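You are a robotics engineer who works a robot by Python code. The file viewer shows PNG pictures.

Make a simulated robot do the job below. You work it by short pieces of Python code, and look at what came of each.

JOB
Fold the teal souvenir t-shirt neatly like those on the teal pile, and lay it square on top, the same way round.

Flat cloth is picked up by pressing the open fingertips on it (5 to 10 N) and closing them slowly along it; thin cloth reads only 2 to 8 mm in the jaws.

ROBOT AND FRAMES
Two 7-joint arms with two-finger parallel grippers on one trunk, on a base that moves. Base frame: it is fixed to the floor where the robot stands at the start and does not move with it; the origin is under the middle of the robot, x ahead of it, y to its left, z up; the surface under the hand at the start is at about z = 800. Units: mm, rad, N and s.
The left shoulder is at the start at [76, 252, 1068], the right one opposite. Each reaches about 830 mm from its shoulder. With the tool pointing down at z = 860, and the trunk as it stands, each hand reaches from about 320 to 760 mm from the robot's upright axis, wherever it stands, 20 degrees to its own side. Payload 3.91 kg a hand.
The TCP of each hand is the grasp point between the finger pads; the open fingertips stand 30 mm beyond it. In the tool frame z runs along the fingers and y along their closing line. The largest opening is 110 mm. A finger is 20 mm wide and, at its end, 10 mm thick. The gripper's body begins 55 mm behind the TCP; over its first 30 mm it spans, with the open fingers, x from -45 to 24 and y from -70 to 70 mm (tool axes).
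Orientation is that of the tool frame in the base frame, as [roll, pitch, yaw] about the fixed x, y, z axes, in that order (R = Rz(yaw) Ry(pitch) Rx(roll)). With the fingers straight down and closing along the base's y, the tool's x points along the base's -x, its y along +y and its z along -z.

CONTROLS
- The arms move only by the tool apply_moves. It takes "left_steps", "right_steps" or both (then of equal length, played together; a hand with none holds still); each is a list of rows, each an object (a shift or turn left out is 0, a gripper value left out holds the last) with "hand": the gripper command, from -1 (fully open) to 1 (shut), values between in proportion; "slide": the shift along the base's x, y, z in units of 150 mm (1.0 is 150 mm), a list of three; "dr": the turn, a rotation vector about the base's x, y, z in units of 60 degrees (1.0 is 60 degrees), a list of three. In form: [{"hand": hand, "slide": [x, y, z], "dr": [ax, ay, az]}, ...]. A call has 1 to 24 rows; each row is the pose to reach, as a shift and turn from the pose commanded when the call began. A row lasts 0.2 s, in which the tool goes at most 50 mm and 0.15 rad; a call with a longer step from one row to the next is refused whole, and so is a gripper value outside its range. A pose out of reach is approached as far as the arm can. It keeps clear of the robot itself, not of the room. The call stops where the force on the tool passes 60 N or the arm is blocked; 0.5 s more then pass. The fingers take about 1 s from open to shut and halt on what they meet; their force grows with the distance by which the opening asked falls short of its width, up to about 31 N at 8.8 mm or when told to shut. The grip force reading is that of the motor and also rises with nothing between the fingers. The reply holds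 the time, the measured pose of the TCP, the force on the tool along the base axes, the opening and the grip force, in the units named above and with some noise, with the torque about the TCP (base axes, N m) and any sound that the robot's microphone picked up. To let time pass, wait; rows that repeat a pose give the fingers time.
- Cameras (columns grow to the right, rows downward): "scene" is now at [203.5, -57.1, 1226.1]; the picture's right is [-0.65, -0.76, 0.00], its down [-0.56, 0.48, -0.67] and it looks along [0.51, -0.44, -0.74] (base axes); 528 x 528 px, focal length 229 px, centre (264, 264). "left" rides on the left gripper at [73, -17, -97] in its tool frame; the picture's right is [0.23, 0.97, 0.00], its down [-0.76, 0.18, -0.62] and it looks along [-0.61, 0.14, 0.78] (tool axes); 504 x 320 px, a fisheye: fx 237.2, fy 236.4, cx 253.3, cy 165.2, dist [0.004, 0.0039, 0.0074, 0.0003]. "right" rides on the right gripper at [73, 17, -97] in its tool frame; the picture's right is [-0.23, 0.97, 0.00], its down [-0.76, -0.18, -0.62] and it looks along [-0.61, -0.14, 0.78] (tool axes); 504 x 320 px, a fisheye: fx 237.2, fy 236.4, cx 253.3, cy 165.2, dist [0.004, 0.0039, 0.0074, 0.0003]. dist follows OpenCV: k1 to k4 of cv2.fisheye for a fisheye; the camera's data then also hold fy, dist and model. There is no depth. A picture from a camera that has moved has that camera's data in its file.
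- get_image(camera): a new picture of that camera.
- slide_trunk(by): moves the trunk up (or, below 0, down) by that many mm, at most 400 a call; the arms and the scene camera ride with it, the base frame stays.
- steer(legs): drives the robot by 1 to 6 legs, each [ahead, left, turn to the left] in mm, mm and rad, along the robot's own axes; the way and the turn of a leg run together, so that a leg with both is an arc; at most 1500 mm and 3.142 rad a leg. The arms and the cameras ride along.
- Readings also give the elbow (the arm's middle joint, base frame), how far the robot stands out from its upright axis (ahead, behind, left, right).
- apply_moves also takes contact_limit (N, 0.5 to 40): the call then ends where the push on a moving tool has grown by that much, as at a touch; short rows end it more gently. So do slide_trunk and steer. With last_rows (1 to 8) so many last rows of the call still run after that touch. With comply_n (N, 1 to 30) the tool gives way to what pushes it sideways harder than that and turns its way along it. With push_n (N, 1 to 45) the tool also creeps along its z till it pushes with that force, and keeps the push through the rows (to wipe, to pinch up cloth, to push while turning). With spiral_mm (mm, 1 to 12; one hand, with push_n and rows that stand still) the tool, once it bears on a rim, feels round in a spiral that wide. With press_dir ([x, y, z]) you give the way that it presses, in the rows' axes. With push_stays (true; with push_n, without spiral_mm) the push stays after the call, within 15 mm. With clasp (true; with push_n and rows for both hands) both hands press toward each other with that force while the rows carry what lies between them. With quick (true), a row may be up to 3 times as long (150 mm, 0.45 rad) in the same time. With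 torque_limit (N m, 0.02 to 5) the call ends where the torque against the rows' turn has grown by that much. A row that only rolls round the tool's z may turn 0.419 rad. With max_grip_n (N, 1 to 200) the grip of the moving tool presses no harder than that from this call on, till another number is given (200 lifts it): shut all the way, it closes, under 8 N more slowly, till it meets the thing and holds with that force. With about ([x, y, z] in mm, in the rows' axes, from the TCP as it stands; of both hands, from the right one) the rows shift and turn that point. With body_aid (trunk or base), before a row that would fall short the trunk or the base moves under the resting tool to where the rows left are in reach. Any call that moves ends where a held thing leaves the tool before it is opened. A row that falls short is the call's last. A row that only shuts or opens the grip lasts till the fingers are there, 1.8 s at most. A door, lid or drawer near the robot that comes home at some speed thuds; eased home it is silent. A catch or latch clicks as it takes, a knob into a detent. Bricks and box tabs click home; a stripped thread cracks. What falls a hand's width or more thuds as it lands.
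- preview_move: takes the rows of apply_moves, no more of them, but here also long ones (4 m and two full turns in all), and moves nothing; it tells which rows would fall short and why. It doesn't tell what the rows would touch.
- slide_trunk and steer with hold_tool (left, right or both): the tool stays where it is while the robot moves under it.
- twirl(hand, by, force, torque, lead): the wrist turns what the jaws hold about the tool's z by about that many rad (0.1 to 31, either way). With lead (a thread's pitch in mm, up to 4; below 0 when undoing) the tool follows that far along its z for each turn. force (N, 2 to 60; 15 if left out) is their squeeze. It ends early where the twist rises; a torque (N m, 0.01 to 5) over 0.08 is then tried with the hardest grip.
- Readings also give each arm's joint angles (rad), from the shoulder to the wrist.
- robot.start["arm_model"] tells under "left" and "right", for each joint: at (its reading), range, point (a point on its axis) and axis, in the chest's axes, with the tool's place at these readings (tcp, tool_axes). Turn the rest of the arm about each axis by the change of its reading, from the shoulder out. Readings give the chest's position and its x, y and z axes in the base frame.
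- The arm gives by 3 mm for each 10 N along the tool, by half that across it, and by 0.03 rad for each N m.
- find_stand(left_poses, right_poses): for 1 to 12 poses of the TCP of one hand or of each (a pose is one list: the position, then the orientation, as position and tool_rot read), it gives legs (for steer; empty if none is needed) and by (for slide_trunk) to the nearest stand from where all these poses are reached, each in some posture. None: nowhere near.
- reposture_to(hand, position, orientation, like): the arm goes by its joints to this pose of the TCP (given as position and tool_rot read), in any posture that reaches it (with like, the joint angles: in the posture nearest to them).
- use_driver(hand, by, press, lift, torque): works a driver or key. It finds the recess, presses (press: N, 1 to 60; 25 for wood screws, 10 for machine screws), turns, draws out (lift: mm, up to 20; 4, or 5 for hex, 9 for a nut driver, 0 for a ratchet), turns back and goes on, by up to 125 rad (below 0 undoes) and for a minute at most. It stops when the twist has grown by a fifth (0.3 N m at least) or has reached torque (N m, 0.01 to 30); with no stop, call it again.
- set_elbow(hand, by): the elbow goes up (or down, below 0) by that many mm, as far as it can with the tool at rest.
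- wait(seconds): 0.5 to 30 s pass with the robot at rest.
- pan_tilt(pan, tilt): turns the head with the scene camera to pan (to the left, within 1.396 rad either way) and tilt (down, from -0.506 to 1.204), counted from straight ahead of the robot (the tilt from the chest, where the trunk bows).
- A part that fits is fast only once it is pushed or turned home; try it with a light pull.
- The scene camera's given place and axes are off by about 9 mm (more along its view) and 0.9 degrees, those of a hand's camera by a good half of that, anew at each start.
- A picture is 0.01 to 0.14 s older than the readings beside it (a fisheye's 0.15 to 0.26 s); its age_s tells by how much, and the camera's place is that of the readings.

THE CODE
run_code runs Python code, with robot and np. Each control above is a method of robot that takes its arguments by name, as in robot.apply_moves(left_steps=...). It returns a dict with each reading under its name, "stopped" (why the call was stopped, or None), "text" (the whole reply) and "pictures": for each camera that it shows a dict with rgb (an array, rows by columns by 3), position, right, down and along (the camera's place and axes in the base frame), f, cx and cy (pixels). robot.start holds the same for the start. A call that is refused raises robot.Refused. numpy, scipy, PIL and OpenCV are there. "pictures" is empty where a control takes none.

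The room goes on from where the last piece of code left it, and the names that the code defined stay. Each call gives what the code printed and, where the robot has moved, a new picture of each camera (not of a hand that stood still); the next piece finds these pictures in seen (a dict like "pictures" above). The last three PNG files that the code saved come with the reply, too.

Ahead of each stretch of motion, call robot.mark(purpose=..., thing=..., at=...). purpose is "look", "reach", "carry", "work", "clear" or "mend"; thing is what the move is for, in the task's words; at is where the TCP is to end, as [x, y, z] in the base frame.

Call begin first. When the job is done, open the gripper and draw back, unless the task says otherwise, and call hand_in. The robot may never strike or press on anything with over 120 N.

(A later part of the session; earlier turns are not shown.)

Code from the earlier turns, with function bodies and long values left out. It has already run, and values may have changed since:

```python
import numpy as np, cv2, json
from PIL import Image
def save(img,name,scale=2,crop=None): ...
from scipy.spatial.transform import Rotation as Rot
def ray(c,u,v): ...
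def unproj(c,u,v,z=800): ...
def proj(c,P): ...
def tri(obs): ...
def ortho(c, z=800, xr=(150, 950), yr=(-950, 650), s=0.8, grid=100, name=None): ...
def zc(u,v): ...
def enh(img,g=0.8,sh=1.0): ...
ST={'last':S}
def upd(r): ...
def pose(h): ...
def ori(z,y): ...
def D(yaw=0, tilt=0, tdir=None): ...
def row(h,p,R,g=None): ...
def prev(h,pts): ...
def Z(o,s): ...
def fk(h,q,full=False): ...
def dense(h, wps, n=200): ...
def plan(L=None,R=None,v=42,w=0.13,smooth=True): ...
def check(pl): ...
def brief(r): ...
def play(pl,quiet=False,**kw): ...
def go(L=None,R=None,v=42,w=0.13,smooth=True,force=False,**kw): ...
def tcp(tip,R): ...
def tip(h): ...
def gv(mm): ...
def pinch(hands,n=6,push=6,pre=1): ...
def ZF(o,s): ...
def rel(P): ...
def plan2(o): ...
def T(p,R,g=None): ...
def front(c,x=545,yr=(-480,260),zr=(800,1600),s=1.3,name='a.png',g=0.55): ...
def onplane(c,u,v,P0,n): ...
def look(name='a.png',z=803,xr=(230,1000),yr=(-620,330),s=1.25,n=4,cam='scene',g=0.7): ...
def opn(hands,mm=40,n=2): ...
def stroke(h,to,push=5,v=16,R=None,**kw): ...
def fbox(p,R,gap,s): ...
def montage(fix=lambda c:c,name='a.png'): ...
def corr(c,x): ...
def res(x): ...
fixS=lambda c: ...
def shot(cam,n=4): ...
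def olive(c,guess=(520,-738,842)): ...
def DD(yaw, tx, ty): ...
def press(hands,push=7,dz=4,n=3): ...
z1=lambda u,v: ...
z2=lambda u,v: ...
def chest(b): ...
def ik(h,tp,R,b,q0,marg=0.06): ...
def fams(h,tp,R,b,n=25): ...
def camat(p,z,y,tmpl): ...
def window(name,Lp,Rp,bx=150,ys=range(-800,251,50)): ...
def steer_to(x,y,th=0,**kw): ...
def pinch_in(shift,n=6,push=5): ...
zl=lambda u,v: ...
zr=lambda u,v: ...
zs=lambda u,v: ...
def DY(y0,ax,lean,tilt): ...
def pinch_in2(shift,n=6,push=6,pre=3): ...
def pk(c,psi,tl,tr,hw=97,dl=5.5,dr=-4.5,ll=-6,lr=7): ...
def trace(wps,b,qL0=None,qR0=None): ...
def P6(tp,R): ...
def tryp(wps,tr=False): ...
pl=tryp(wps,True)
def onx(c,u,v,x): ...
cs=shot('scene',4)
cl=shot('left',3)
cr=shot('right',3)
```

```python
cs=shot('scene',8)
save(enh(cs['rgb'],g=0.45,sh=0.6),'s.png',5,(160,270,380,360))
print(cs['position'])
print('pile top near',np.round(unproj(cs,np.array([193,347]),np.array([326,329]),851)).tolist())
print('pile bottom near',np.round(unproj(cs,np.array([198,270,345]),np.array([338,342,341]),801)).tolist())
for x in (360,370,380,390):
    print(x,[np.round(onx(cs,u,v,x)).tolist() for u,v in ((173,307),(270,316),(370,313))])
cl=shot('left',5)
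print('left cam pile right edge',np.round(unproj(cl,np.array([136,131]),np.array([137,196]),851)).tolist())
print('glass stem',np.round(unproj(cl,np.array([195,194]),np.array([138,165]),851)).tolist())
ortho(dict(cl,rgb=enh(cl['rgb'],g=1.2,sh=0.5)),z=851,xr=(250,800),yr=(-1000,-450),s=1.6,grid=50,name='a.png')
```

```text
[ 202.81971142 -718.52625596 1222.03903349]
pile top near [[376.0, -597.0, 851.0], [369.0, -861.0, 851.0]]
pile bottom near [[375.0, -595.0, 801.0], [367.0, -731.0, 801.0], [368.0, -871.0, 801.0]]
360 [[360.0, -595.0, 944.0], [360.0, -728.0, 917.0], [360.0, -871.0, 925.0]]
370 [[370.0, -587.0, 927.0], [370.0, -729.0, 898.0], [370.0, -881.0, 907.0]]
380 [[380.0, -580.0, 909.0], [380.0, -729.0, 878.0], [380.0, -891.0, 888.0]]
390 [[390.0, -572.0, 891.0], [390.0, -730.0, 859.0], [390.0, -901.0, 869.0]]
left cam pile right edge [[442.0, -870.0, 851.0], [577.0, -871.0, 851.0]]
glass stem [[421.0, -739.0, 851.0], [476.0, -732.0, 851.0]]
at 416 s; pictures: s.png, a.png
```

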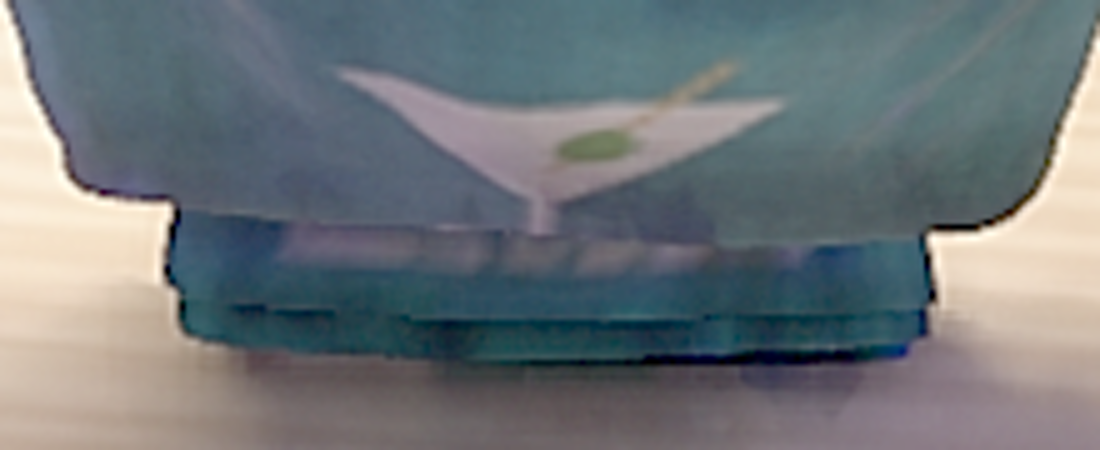

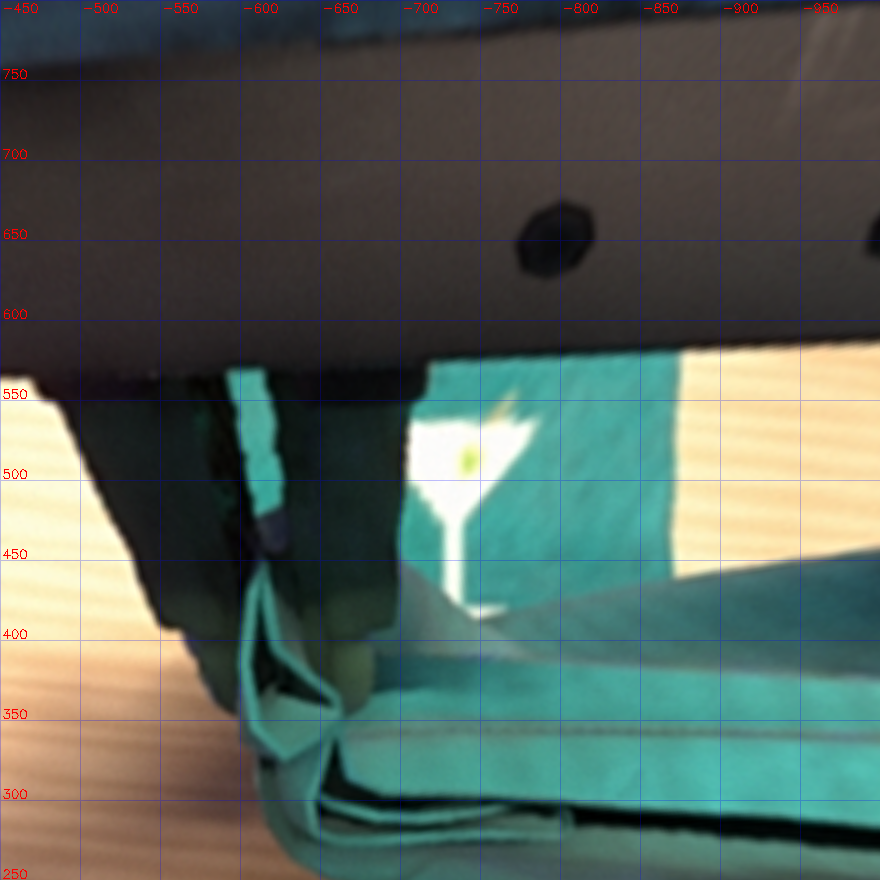

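```python
b=tuple(ST['last']['robot x, y, heading'])
wps=[((361,-730,1148),90,29,29,100,0,0),((356,-730,1126),90,33,33,100,0,0),((385,-730,1105),90,36,36,100,0,0),((422,-730,1077),90,38,38,100,0,0),((458,-730,1047),90,39,39,100,0,0)]
Lw=[T(*pk(*w)[0],1.) for w in wps]; Rw=[T(*pk(*w)[1],1.) for w in wps]
pl=plan(Lw,Rw,v=14,w=0.08); t=check(pl); print(t)
if 'every row' in t:
    robot.mark(purpose='carry',thing='folded teal t-shirt, onto the teal pile',at=[float(v) for v in pl['right'][-1][0]])
    r=play(pl)
    cs=shot('scene',5); cl=shot('left',3); cr=shot('right',3)
    save(enh(cs['rgb'],g=0.5,sh=0.5),'s.png',3,(90,60,440,380)); save(enh(cl['rgb'],g=0.7,sh=0.5),'l.png',2); save(enh(cr['rgb'],g=0.6,sh=0.5),'r.png',2)
```

```text
13 rows: every row is in reach
t 419.1 stopped: None chest [50.4, -718.6, 1070.8] ["left joints allow a turn about the tool's z of: [3.84, -2.269]", "right joints allow a turn about the tool's z of: [5.411, -0.698]", 'stops so far: 1']
left: p=[477.6, -628.6, 1071.6] z=[-0.63 -0.09 -0.77] y=[-0.    0.99 -0.11] F=[0.1, -1.1, -0.3] gap=6.6 gf=21.8 q=[2.53, 0.28, -1.76, 1.14, 2.56, -2.0, 0.97] el=[372.0, -403.0, 1181.0]
right: p=[477.6, -832.9, 1069.7] z=[-0.63  0.1  -0.77] y=[-0.01 -0.99 -0.12] F=[0.0, 2.1, -1.7] gap=5.5 gf=31.0 q=[2.53, 0.34, -1.77, 1.18, 2.56, -2.01, -2.2] el=[367.0, -1055.0, 1179.0]
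at 420 s; pictures: scene, right, left, s.png, l.png, r.png
```

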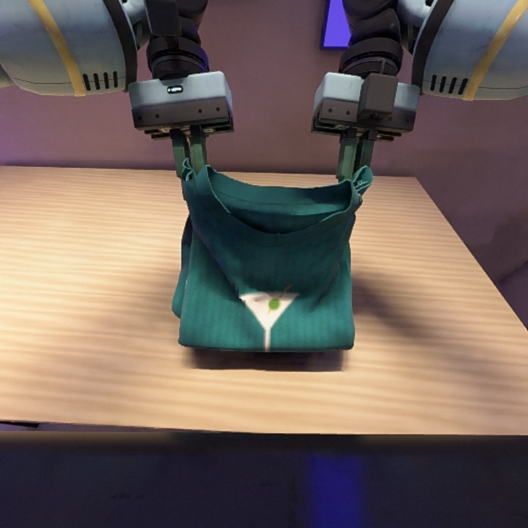

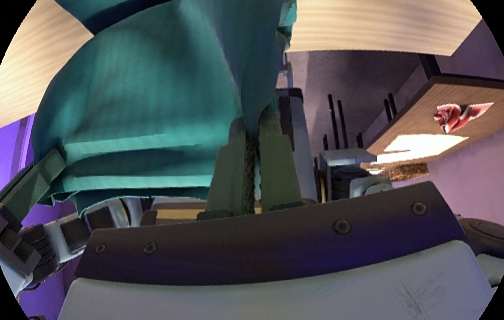

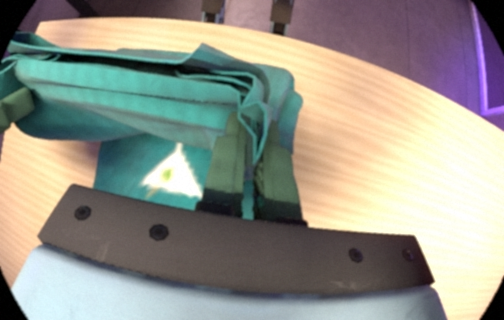

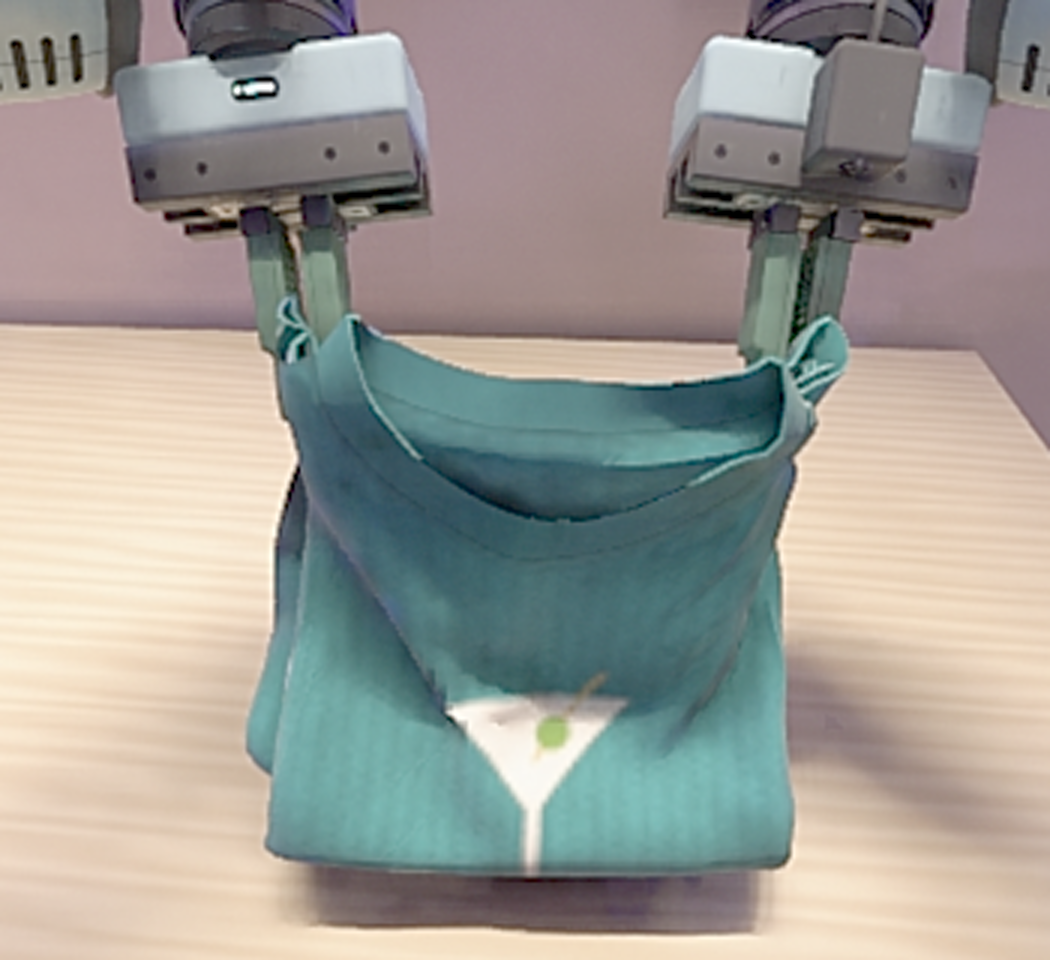

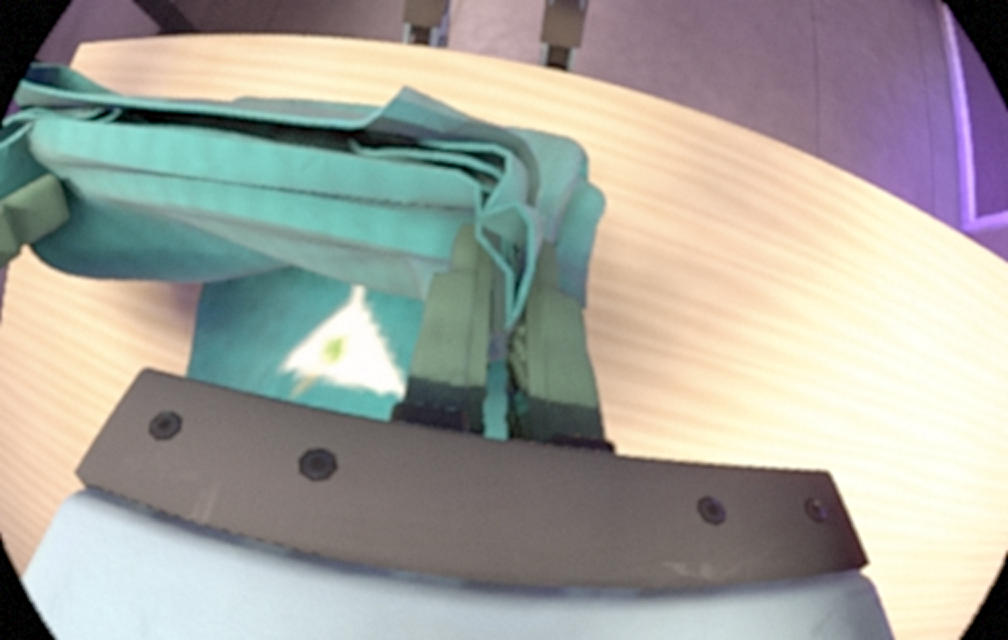

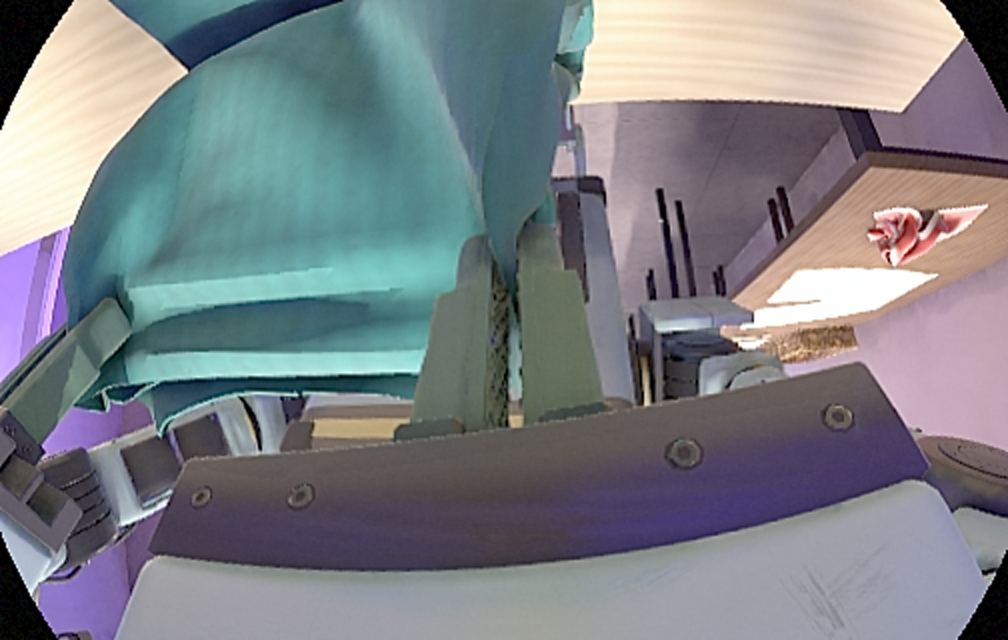

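```python
for z in (855,870,885):
    print(z,np.round(unproj(cs,np.array([180,267,353,172,353]),np.array([345,351,347,308,327]),z)).tolist())
print(tri([(cs,179.5,343),(cl,292,74)]),tri([(cs,172,308),(cl,302,100)]))
print(tri([(cs,274,304),(cs,274,304.01)]) if 0 else '')
print('shadow edge',np.round(unproj(cs,np.array([195,342]),np.array([368,371]),800)).tolist())
```

```text
855 [[341.0, -584.0, 855.0], [331.0, -724.0, 855.0], [337.0, -862.0, 855.0], [408.0, -554.0, 855.0], [371.0, -871.0, 855.0]]
870 [[336.0, -590.0, 870.0], [326.0, -724.0, 870.0], [331.0, -856.0, 870.0], [400.0, -561.0, 870.0], [364.0, -864.0, 870.0]]
885 [[330.0, -595.0, 885.0], [321.0, -724.0, 885.0], [326.0, -850.0, 885.0], [392.0, -568.0, 885.0], [357.0, -858.0, 885.0]]
(array([ 336.2, -590.5,  876.4]), array([0.2, 0.2])) (array([ 381.5, -575.7,  902.9]), array([0.1, 0.1]))

shadow edge [[322.0, -600.0, 800.0], [316.0, -854.0, 800.0]]
at 420 s; pictures: none, as the robot has not moved
```

```python
robot.mark(purpose='carry',thing='folded teal t-shirt, onto the teal pile',at=[552.,-841.,1070.])
r=steer_to(64,-731,0.002)
cs=shot('scene',5); cl=shot('left',3); cr=shot('right',3)
save(enh(cs['rgb'],g=0.5,sh=0.5),'s.png',3,(90,100,440,440)); save(enh(cl['rgb'],g=0.7,sh=0.5),'l.png',2)
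print(tip('left'),tip('right'))
```

```text
t 421.1 stopped: None chest [124.4, -726.6, 1071.0] ['stops so far: 1']
left: p=[551.2, -637.6, 1071.8] z=[-0.63 -0.09 -0.78] y=[-0.    0.99 -0.11] F=[0.2, -1.4, -0.5] gap=6.6 gf=22.5 q=[2.53, 0.28, -1.76, 1.14, 2.56, -2.0, 0.98] el=[446.0, -411.0, 1181.0]
right: p=[551.3, -842.4, 1069.4] z=[-0.63  0.1  -0.77] y=[-0.01 -0.99 -0.12] F=[0.0, 2.4, -1.6] gap=5.5 gf=31.1 q=[2.53, 0.34, -1.77, 1.18, 2.56, -2.01, -2.2] el=[440.0, -1064.0, 1179.0]
[65.2, -726.1, -0.004]
[ 532.42097483 -640.1557308  1048.54453927] [ 532.34299021 -839.31283651 1046.35436698]
at 421 s; pictures: scene, right, left, s.png, l.png
```

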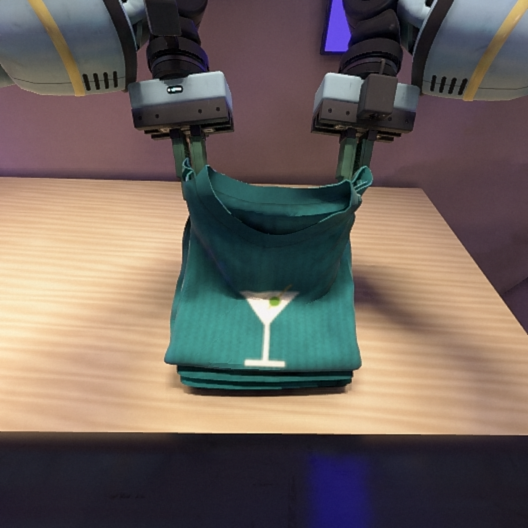

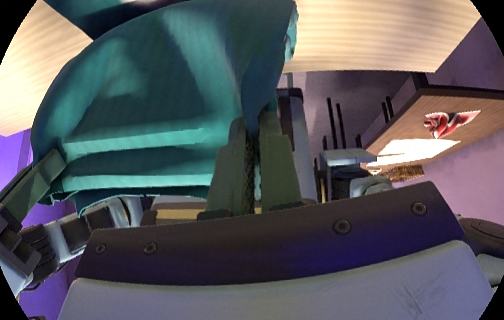

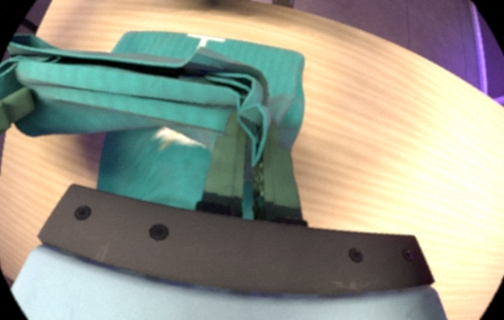

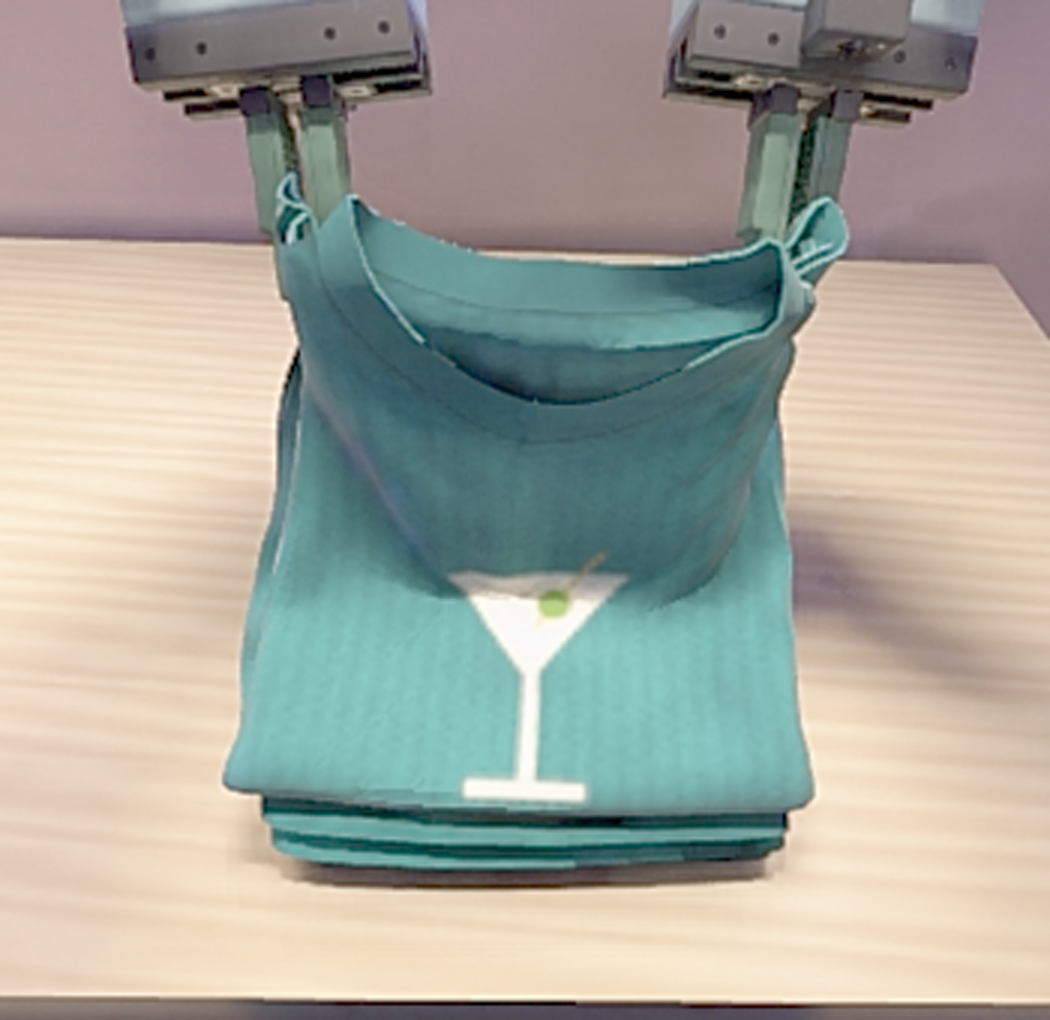

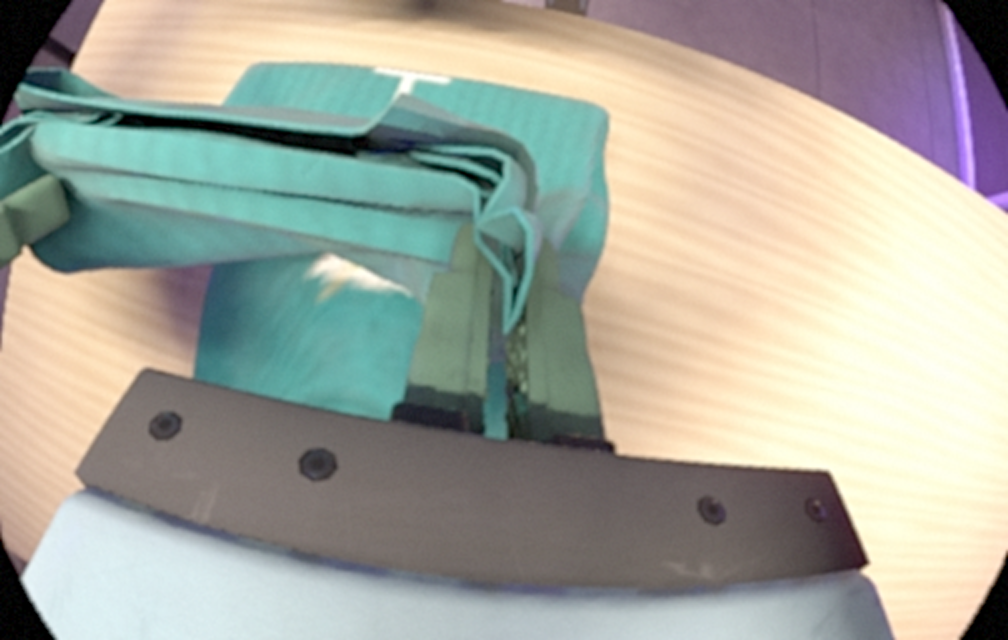

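```python
cs=shot('scene',8); cl=shot('left',5)
save(enh(cs['rgb'],g=0.55,sh=0.6),'s.png',5,(150,320,380,410))
print(tri([(cs,165,361),(cl,303,54)]),tri([(cs,360,367),(cl,126,33)]))
print('foot',tri([(cs,245,363),(cl,224,41)]),tri([(cs,285,364),(cl,188,36)]))
for z in (865,880):
    print(z,np.round(unproj(cs,np.array([165,263,360]),np.array([362,368,368]),z)).tolist())
print('pile top',np.round(unproj(cs,np.array([178,265,353]),np.array([371,375,375]),845)).tolist())
print('pile bot',np.round(unproj(cs,np.array([183,265,349]),np.array([385,390,386]),803)).tolist())
print('pile right edge',np.round(unproj(cl,np.array([107,102,98]),np.array([133,155,183]),851)).tolist())
```

```text
(array([ 380.1, -589.2,  888.9]), array([0.3, 0.3])) (array([ 374.7, -867.2,  881.5]), array([4.3, 4.3]))
foot (array([ 379. , -702.8,  883.7]), array([1.9, 1.9])) (array([ 377.2, -758.9,  883.9]), array([1.6, 1.6]))
865 [[386.0, -580.0, 865.0], [377.0, -726.0, 865.0], [376.0, -869.0, 865.0]]
880 [[382.0, -586.0, 880.0], [373.0, -726.0, 880.0], [372.0, -863.0, 880.0]]
pile top [[379.0, -595.0, 845.0], [372.0, -729.0, 845.0], [372.0, -864.0, 845.0]]
pile bot [[368.0, -594.0, 803.0], [360.0, -729.0, 803.0], [365.0, -868.0, 803.0]]
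pile right edge [[540.0, -874.0, 851.0], [577.0, -876.0, 851.0], [624.0, -876.0, 851.0]]
at 421 s; pictures: s.png
```

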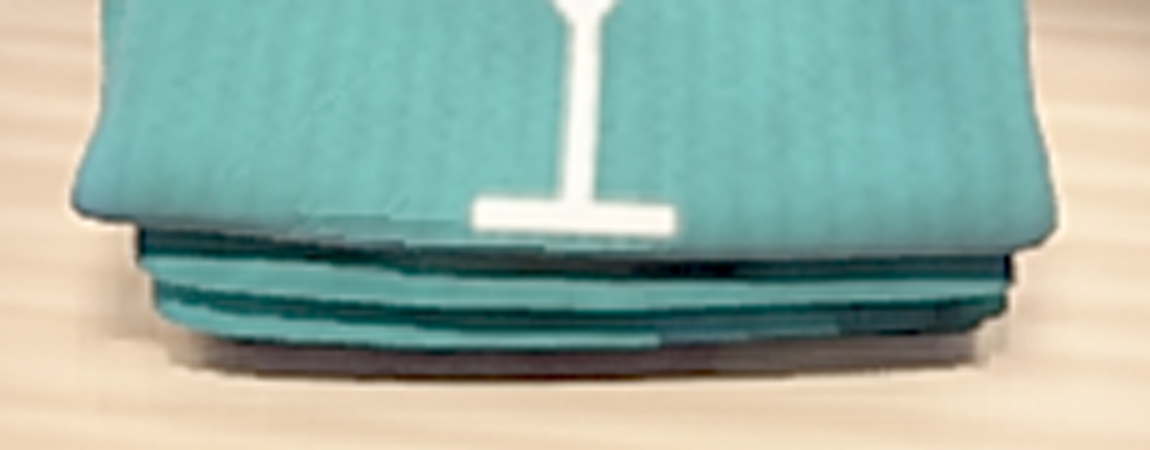

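```python
def AP(h,al,ph,t0=35):
    s=1 if h=='left' else -1
    Rref=DY(-90*s,90,0,90-t0)          # ridge vertical
    Rp=Rot.from_euler('y',90-al,degrees=True)   # a: +z -> toward +x
    a=Rp.apply([0,0,1.])
    return Rot.from_rotvec(a*np.radians(ph)*s)*Rp*Rref
for h in ('left','right'):
    print(h,np.degrees((AP(h,106,7)*pose(h)[1].inv()).magnitude()), AP(h,20,110).as_matrix().round(2).T.tolist())
def lay(w):
    c,al,ph,hw=w[:4]; t0=w[4] if len(w)>4 else 35
    c=np.array(c,float)
    return (c+[0,hw,2],AP('left',al,ph,t0)),(c-[0,hw,0],AP('right',al,ph,t0))
def trace2(wps,b):
    q={h:np.array(ST['last'][h+'_joint angles']) for h in ('left','right')}
    for w in wps:
        o=str(w)
        for h,(tp,R) in zip(('left','right'),lay(w)):
            q[h],e,a,pts=ik(h,tp,R,b,q[h],marg=0.02)
            o+=f"\n   {h[0]} e={e:.0f} a={a:.0f} q={np.round(q[h],2).tolist()} el={np.round(pts[3]).tolist()} wr={np.round(pts[5]).tolist()} z={R.as_matrix()[:,2].round(2).tolist()}"
        print(o)
b=tuple(ST['last']['robot x, y, heading'])
wps=[((552,-738,1022),96,35,100),((577,-736,997),82,62,100),((602,-734,967),64,85,100),((621,-733,942),48,100,101),((638,-732,915),33,110,102),((651,-731,890),20,115,102)]
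trace2(wps,b)
```

```text
left 7.8236367740933055 [[0.84, -0.54, 0.1], [-0.32, -0.34, 0.88], [-0.44, -0.77, -0.46]]
right 8.067574593010306 [[-0.84, -0.54, -0.1], [-0.32, 0.34, 0.88], [-0.44, 0.77, -0.46]]
((552, -738, 1022), 96, 35, 100)
   l e=0 a=0 q=[2.48, 0.47, -1.84, 1.25, 2.76, -1.7, 1.38] el=[439.0, -349.0, 1156.0] wr=[686.0, -535.0, 1165.0] z=[-0.61, -0.47, -0.64]
   r e=0 a=0 q=[2.48, 0.51, -1.85, 1.25, 2.75, -1.73, -1.79] el=[432.0, -1116.0, 1155.0] wr=[686.0, -941.0, 1163.0] z=[-0.61, 0.47, -0.64]
((577, -736, 997), 82, 62, 100)
   l e=0 a=0 q=[2.4, 0.63, -1.85, 1.36, 2.84, -1.43, 1.72] el=[424.0, -303.0, 1127.0] wr=[678.0, -477.0, 1112.0] z=[-0.46, -0.72, -0.51]
   r e=0 a=0 q=[2.41, 0.65, -1.86, 1.34, 2.84, -1.46, -1.45] el=[417.0, -1158.0, 1127.0] wr=[678.0, -995.0, 1110.0] z=[-0.46, 0.72, -0.51]
((602, -734, 967), 64, 85, 100)
   l e=0 a=0 q=[2.35, 0.69, -1.87, 1.4, 2.84, -1.24, 2.13] el=[416.0, -285.0, 1110.0] wr=[671.0, -454.0, 1075.0] z=[-0.32, -0.82, -0.48]
   r e=0 a=0 q=[2.35, 0.7, -1.88, 1.39, 2.84, -1.27, -1.03] el=[410.0, -1173.0, 1109.0] wr=[671.0, -1014.0, 1074.0] z=[-0.32, 0.82, -0.48]
((621, -733, 942), 48, 100, 101)
   l e=0 a=0 q=[2.35, 0.65, -1.93, 1.35, 2.84, -1.21, 2.45] el=[423.0, -295.0, 1109.0] wr=[682.0, -454.0, 1059.0] z=[-0.28, -0.81, -0.52]
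   r e=0 a=0 q=[2.35, 0.66, -1.94, 1.33, 2.84, -1.23, -0.71] el=[418.0, -1162.0, 1108.0] wr=[682.0, -1012.0, 1057.0] z=[-0.28, 0.81, -0.52]
((638, -732, 915), 33, 110, 102)
   l e=0 a=0 q=[2.3, 0.56, -1.96, 1.17, 2.84, -1.32, 2.7] el=[440.0, -323.0, 1097.0] wr=[710.0, -461.0, 1037.0] z=[-0.33, -0.77, -0.55]
   r e=0 a=0 q=[2.3, 0.56, -1.96, 1.16, 2.84, -1.34, -0.46] el=[437.0, -1133.0, 1096.0] wr=[710.0, -1003.0, 1035.0] z=[-0.33, 0.77, -0.55]
((651, -731, 890), 20, 115, 102)
   l e=0 a=0 q=[2.2, 0.43, -1.93, 0.91, 2.84, -1.51, 2.85] el=[459.0, -362.0, 1068.0] wr=[743.0, -466.0, 1007.0] z=[-0.42, -0.74, -0.52]
   r e=0 a=0 q=[2.19, 0.43, -1.93, 0.89, 2.84, -1.53, -0.31] el=[457.0, -1092.0, 1067.0] wr=[743.0, -996.0, 1005.0] z=[-0.42, 0.74, -0.52]
at 421 s; pictures: none, as the robot has not moved
```

```python
wps=[((552,-738,1022),96,35,100),((577,-736,997),82,62,100),((602,-734,967),64,85,100),((621,-733,942),48,100,101),((638,-732,915),33,110,101),((651,-731,890),20,112,101)]
def mk(wps,v=14,w=0.11):
    return plan([T(*lay(x)[0],1.) for x in wps],[T(*lay(x)[1],1.) for x in wps],v=v,w=w)
t=check(mk(wps)); print(t)
if 'every row' in t:
    pl=mk(wps[:4]); print(check(pl))
    robot.mark(purpose='carry',thing='folded teal t-shirt, onto the teal pile',at=[float(v) for v in pl['right'][-1][0]])
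    r=play(pl)
    cs=shot('scene',5); cl=shot('left',3); cr=shot('right',3)
    save(enh(cs['rgb'],g=0.6,sh=0.5),'s.png',3,(90,100,440,440)); save(enh(cl['rgb'],g=0.7,sh=0.5),'l.png',2); save(enh(cr['rgb'],g=0.6,sh=0.5),'r.png',2)
```

```text
24 rows: every row is in reach
19 rows: every row is in reach
t 425.8 stopped: None chest [123.6, -726.5, 1071.0] ["left joints allow a turn about the tool's z of: [5.934, -0.524]", "right joints allow a turn about the tool's z of: [3.665, -2.618]", 'stops so far: 1']
left: p=[628.9, -608.0, 960.0] z=[-0.28 -0.81 -0.52] y=[-0.73 -0.17  0.66] F=[0.3, -1.3, 0.1] gap=6.2 gf=20.0 q=[2.08, 0.67, -1.48, 1.33, 2.51, -1.32, 2.66] el=[420.0, -291.0, 1048.0]
right: p=[628.9, -857.2, 957.6] z=[-0.28  0.81 -0.52] y=[-0.73  0.17  0.66] F=[0.3, 3.6, -0.8] gap=5.2 gf=31.5 q=[2.08, 0.68, -1.49, 1.32, 2.52, -1.34, -0.5] el=[416.0, -1167.0, 1048.0]
at 426 s; pictures: scene, right, left, s.png, l.png, r.png
```

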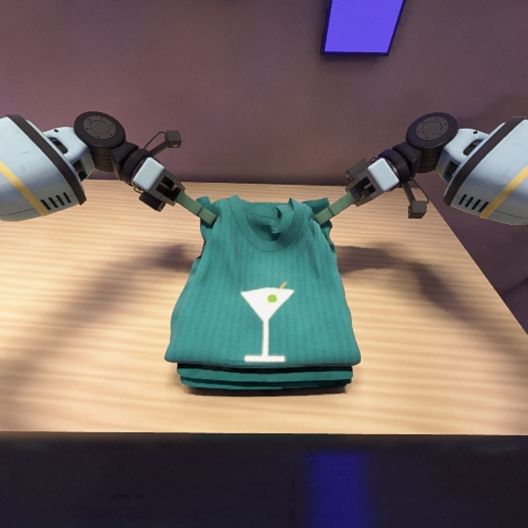

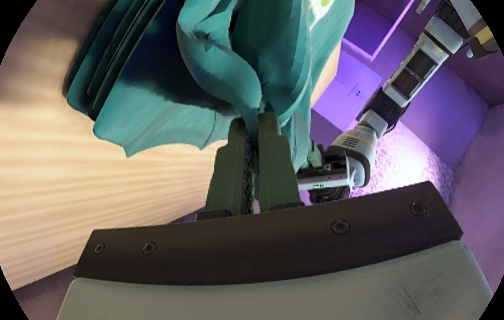

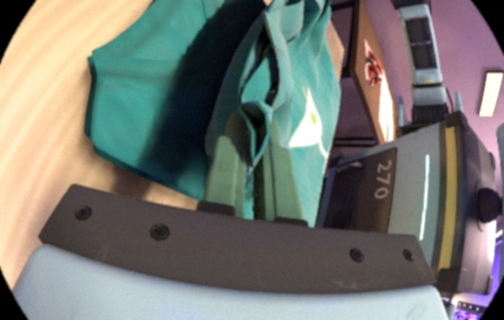

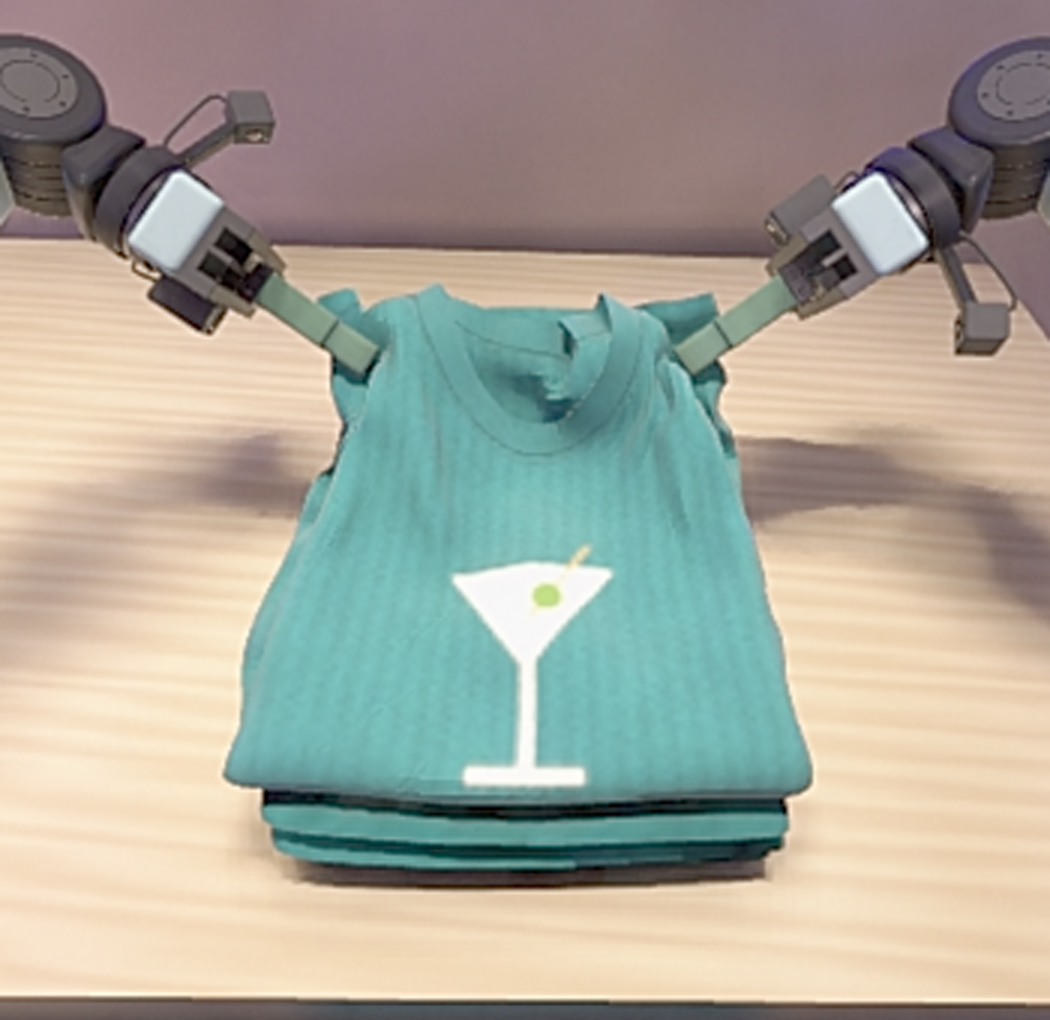

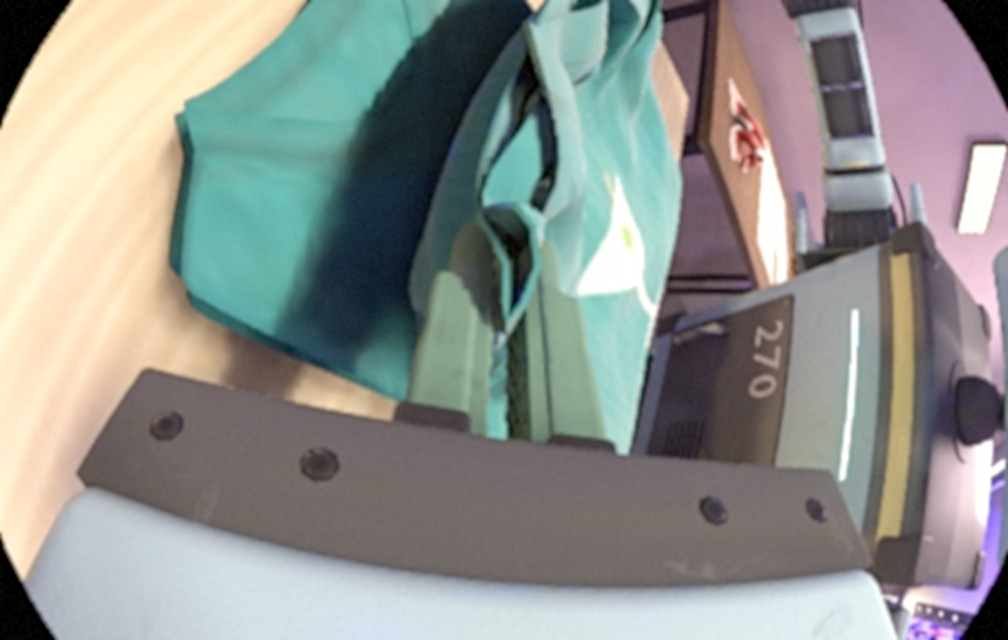

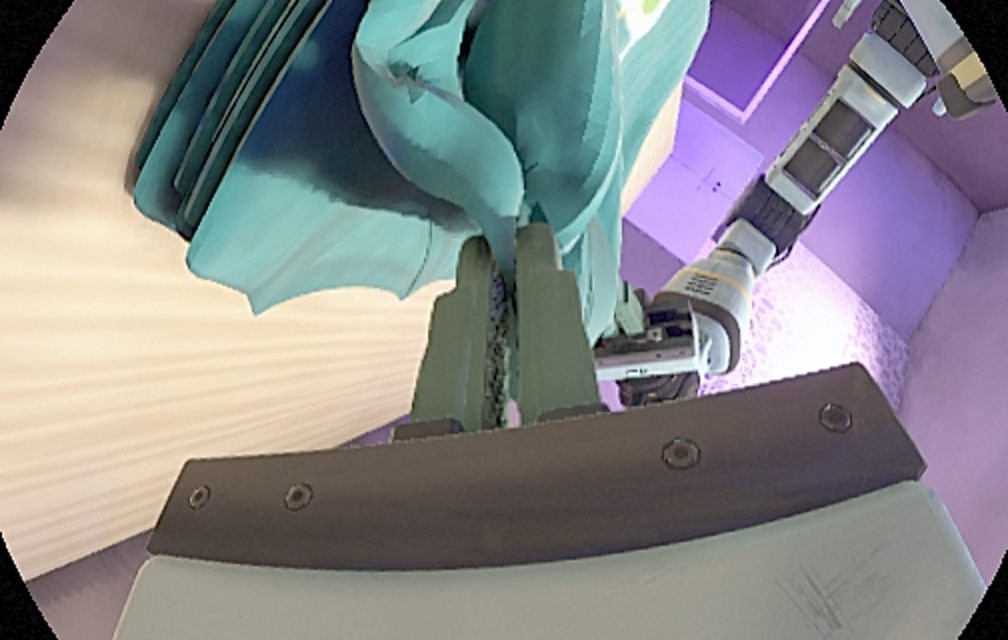

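```python
cs=shot('scene',8)
print('L cam pile',np.round(unproj(cl,np.array([92,90,87,94,150,200]),np.array([51,59,133,146,178,198]),848)).tolist())
print('R cam pile',np.round(unproj(cr,np.array([128,94,201,130,165]),np.array([157,133,149,60,2]),848)).tolist())
print(tri([(cl,92,51),(cr,201,149)]))
print('fold',np.round(unproj(cs,np.array([165,263,360]),np.array([358,365,363]),880)).tolist())
save(enh(cs['rgb'],g=0.6,sh=0.7),'s.png',6,(175,170,355,290))
print(tip('left'),tip('right'))
for z in (960,980,1000): print(z,np.round(unproj(cs,np.array([236,291,206,327]),np.array([195,198,197,198]),z)).tolist())
```

```text
L cam pile [[725.0, -655.0, 848.0], [722.0, -649.0, 848.0], [692.0, -598.0, 848.0], [683.0, -592.0, 848.0], [626.0, -591.0, 848.0], [567.0, -594.0, 848.0]]
R cam pile [[716.0, -812.0, 848.0], [687.0, -864.0, 848.0], [714.0, -666.0, 848.0], [626.0, -862.0, 848.0], [580.0, -863.0, 848.0]]
(array([ 722. , -656.1,  843.8]), array([3.4, 3.4]))
fold [[387.0, -584.0, 880.0], [377.0, -726.0, 880.0], [378.0, -865.0, 880.0]]
[ 620.4910519  -632.19384609  944.38118432] [ 620.50321551 -832.95058082  942.06102707]
960 [[677.0, -674.0, 960.0], [667.0, -783.0, 960.0], [671.0, -615.0, 960.0], [666.0, -854.0, 960.0]]
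980 [[647.0, -678.0, 980.0], [637.0, -778.0, 980.0], [641.0, -623.0, 980.0], [636.0, -844.0, 980.0]]
1000 [[616.0, -682.0, 1000.0], [607.0, -774.0, 1000.0], [611.0, -632.0, 1000.0], [607.0, -834.0, 1000.0]]
at 426 s; pictures: s.png
```

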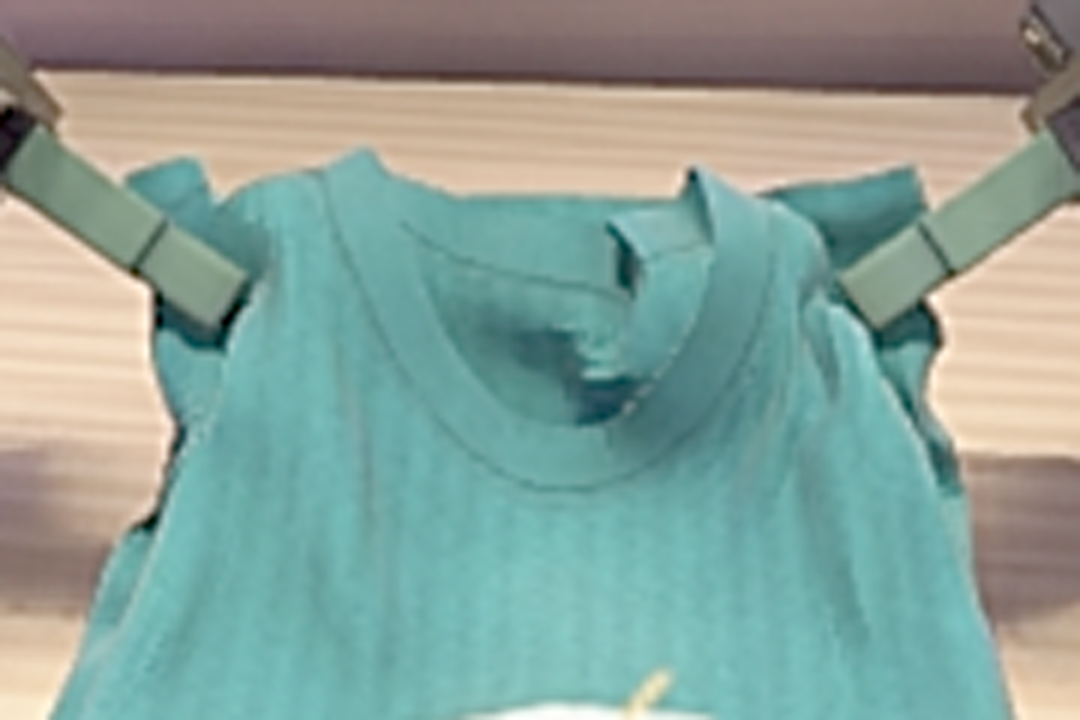

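```python
cl=shot('left',6); cr=shot('right',6)
def side(c,y,name,xr=(330,760),zr=(790,1030),s=2.4,g=0.6):
    X,Z=np.meshgrid(np.arange(xr[0],xr[1],1/s),np.arange(zr[1],zr[0],-1/s))
    uv=proj(c,np.stack([X,np.full_like(X,y),Z],-1)).astype(np.float32)
    im=cv2.remap(enh(c['rgb'],g=g,sh=0.6),uv[...,0],uv[...,1],cv2.INTER_CUBIC); im=np.ascontiguousarray(im)
    for x in range(int(np.ceil(xr[0]/50)*50),xr[1],50):
        u=int((x-xr[0])*s); cv2.line(im,(u,0),(u,im.shape[0]),(0,0,200),1); cv2.putText(im,str(x),(u+2,12),0,0.4,(255,0,0))
    for z in range(int(np.ceil(zr[0]/50)*50),zr[1],50):
        v=int((zr[1]-z)*s); cv2.line(im,(0,v),(im.shape[1],v),(0,0,200),1); cv2.putText(im,str(z),(2,v-2),0,0.4,(255,0,0))
    Image.fromarray(im).save(name)
side(cr,-852,'r.png'); side(cl,-731,'l.png')
print(cl['position'],cr['position'])
print('rim tips',tri([(cs,241,292),(cl,289,146)]),tri([(cs,294,290),(cl,307,88)]))
print('olive',tri([(cs,272,298),(cl,314,118)]),tri([(cs,272,298),(cr,326,3)]))
print('neck L',tri([(cs,236,195),(cl,266,12)]))
save(enh(cl['rgb'],g=0.6,sh=0.6),'a.png',4,(170,0,400,200))
```

```text
[ 713.8 -567.7 1038.5] [ 598.1 -974.7  980.3]
rim tips (array([ 496.8, -690. ,  885.8]), array([1.6, 1.6])) (array([ 498. , -782.1,  890.7]), array([2.2, 2.2]))
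olive (array([ 476.8, -743.7,  899.6]), array([2.6, 2.6])) (array([ 474.8, -741.8,  899. ]), array([0.6, 0.6]))
neck L (array([ 667.4, -676.8,  969.1]), array([2.7, 2.7]))
at 426 s; pictures: r.png, l.png, a.png
```

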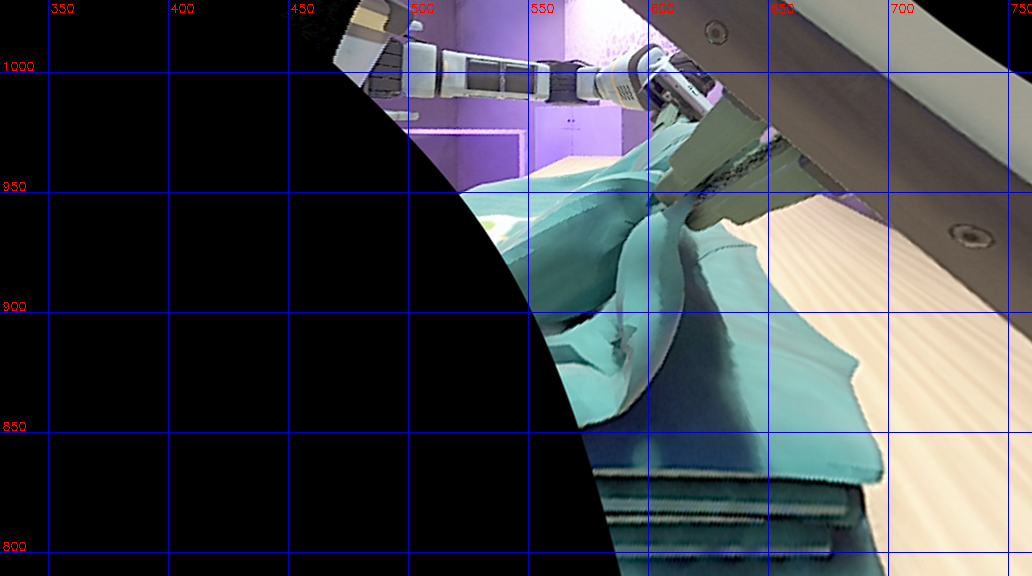

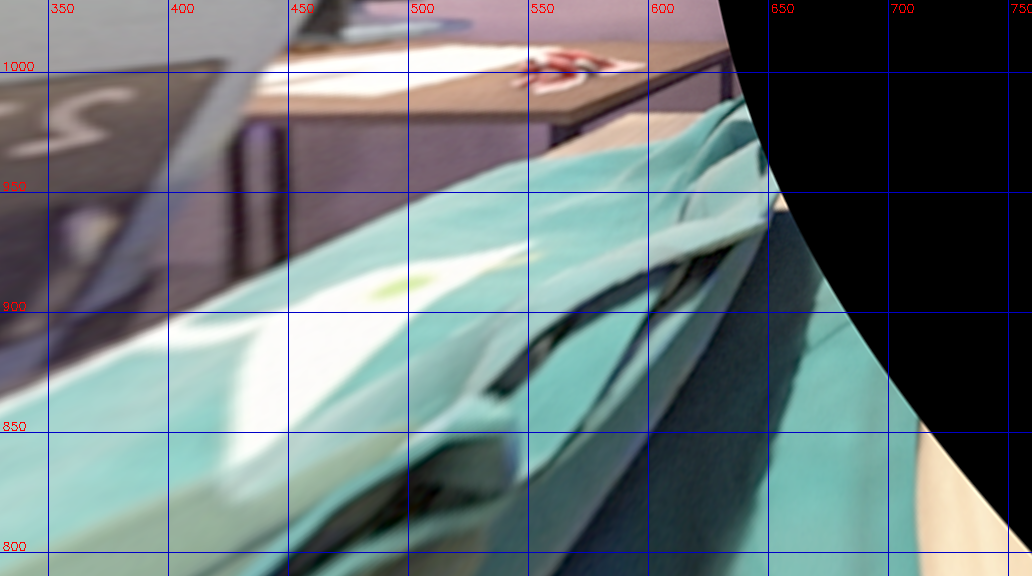

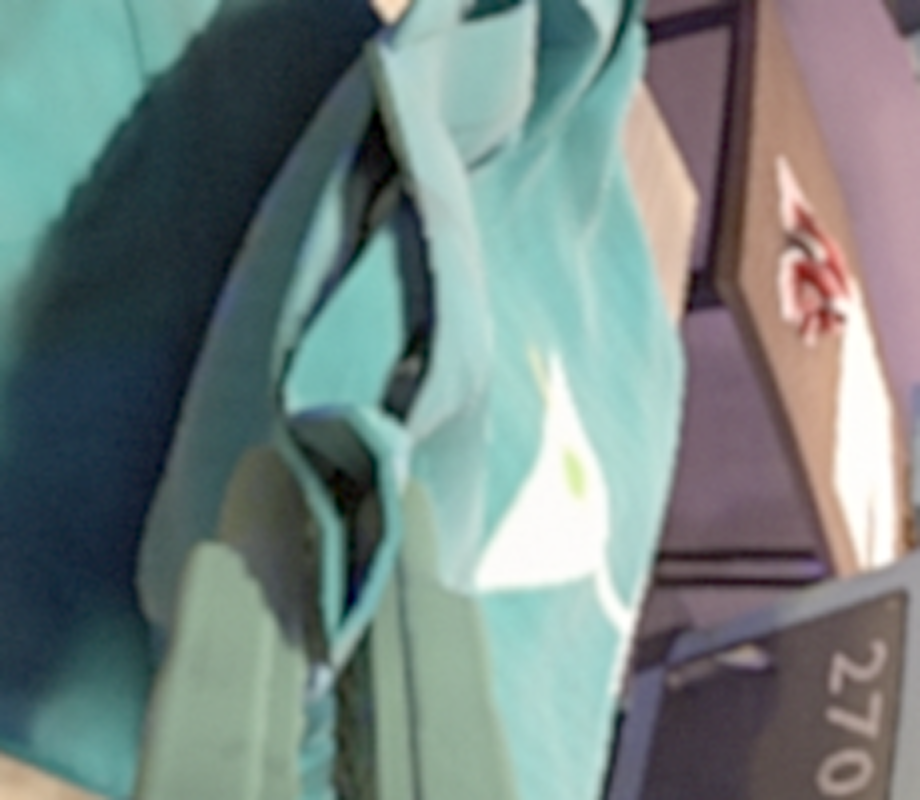

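```python
b=tuple(ST['last']['robot x, y, heading'])
w1=[((600,-732,968),58,92,101,15)]
print(check(mk(w1)))
w2=[((560,-732,1015),76,70,100,20),((505,-731,1068),92,45,100,27),((450,-731,1115),104,25,100,32),((405,-731,1152),112,12,100,35)]
trace2(w1+w2,b)
print(check(mk(w1+w2,v=25,w=0.13)))
```

```text
4 rows: every row is in reach
((600, -732, 968), 58, 92, 101, 15)
   l e=0 a=0 q=[1.87, 0.88, -1.3, 1.63, 2.64, -1.0, 2.39] el=[374.0, -238.0, 1006.0] wr=[624.0, -419.0, 1022.0] z=[-0.11, -0.97, -0.24]
   r e=0 a=0 q=[1.87, 0.88, -1.31, 1.61, 2.66, -1.03, -0.77] el=[369.0, -1219.0, 1007.0] wr=[624.0, -1045.0, 1020.0] z=[-0.11, 0.97, -0.24]
((560, -732, 1015), 76, 70, 100, 20)
   l e=0 a=0 q=[1.92, 0.78, -1.21, 1.53, 2.66, -1.35, 2.09] el=[399.0, -262.0, 1016.0] wr=[647.0, -438.0, 1073.0] z=[-0.39, -0.88, -0.25]
   r e=0 a=0 q=[1.93, 0.78, -1.22, 1.51, 2.67, -1.37, -1.08] el=[394.0, -1195.0, 1017.0] wr=[647.0, -1026.0, 1071.0] z=[-0.39, 0.88, -0.25]
((505, -731, 1068), 92, 45, 100, 27)
   l e=0 a=0 q=[2.11, 0.64, -1.17, 1.5, 2.6, -1.69, 1.91] el=[428.0, -298.0, 1063.0] wr=[640.0, -492.0, 1175.0] z=[-0.61, -0.63, -0.48]
   r e=0 a=0 q=[2.11, 0.65, -1.18, 1.5, 2.6, -1.7, -1.25] el=[423.0, -1160.0, 1063.0] wr=[640.0, -970.0, 1173.0] z=[-0.61, 0.63, -0.48]
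((450, -731, 1115), 104, 25, 100, 32)
   l e=0 a=0 q=[2.29, 0.54, -1.13, 1.57, 2.56, -1.88, 1.85] el=[440.0, -328.0, 1117.0] wr=[586.0, -552.0, 1271.0] z=[-0.62, -0.36, -0.7]
   r e=0 a=0 q=[2.28, 0.55, -1.14, 1.57, 2.57, -1.89, -1.31] el=[435.0, -1131.0, 1116.0] wr=[586.0, -910.0, 1269.0] z=[-0.62, 0.36, -0.7]
((405, -731, 1152), 112, 12, 100, 35)
   l e=0 a=0 q=[2.43, 0.46, -1.09, 1.63, 2.57, -1.99, 1.84] el=[438.0, -352.0, 1163.0] wr=[521.0, -594.0, 1337.0] z=[-0.53, -0.17, -0.83]
   r e=0 a=0 q=[2.44, 0.48, -1.12, 1.64, 2.59, -1.99, -1.34] el=[431.0, -1110.0, 1165.0] wr=[521.0, -868.0, 1335.0] z=[-0.53, 0.17, -0.83]
18 rows: every row is in reach
at 426 s; pictures: scene
```

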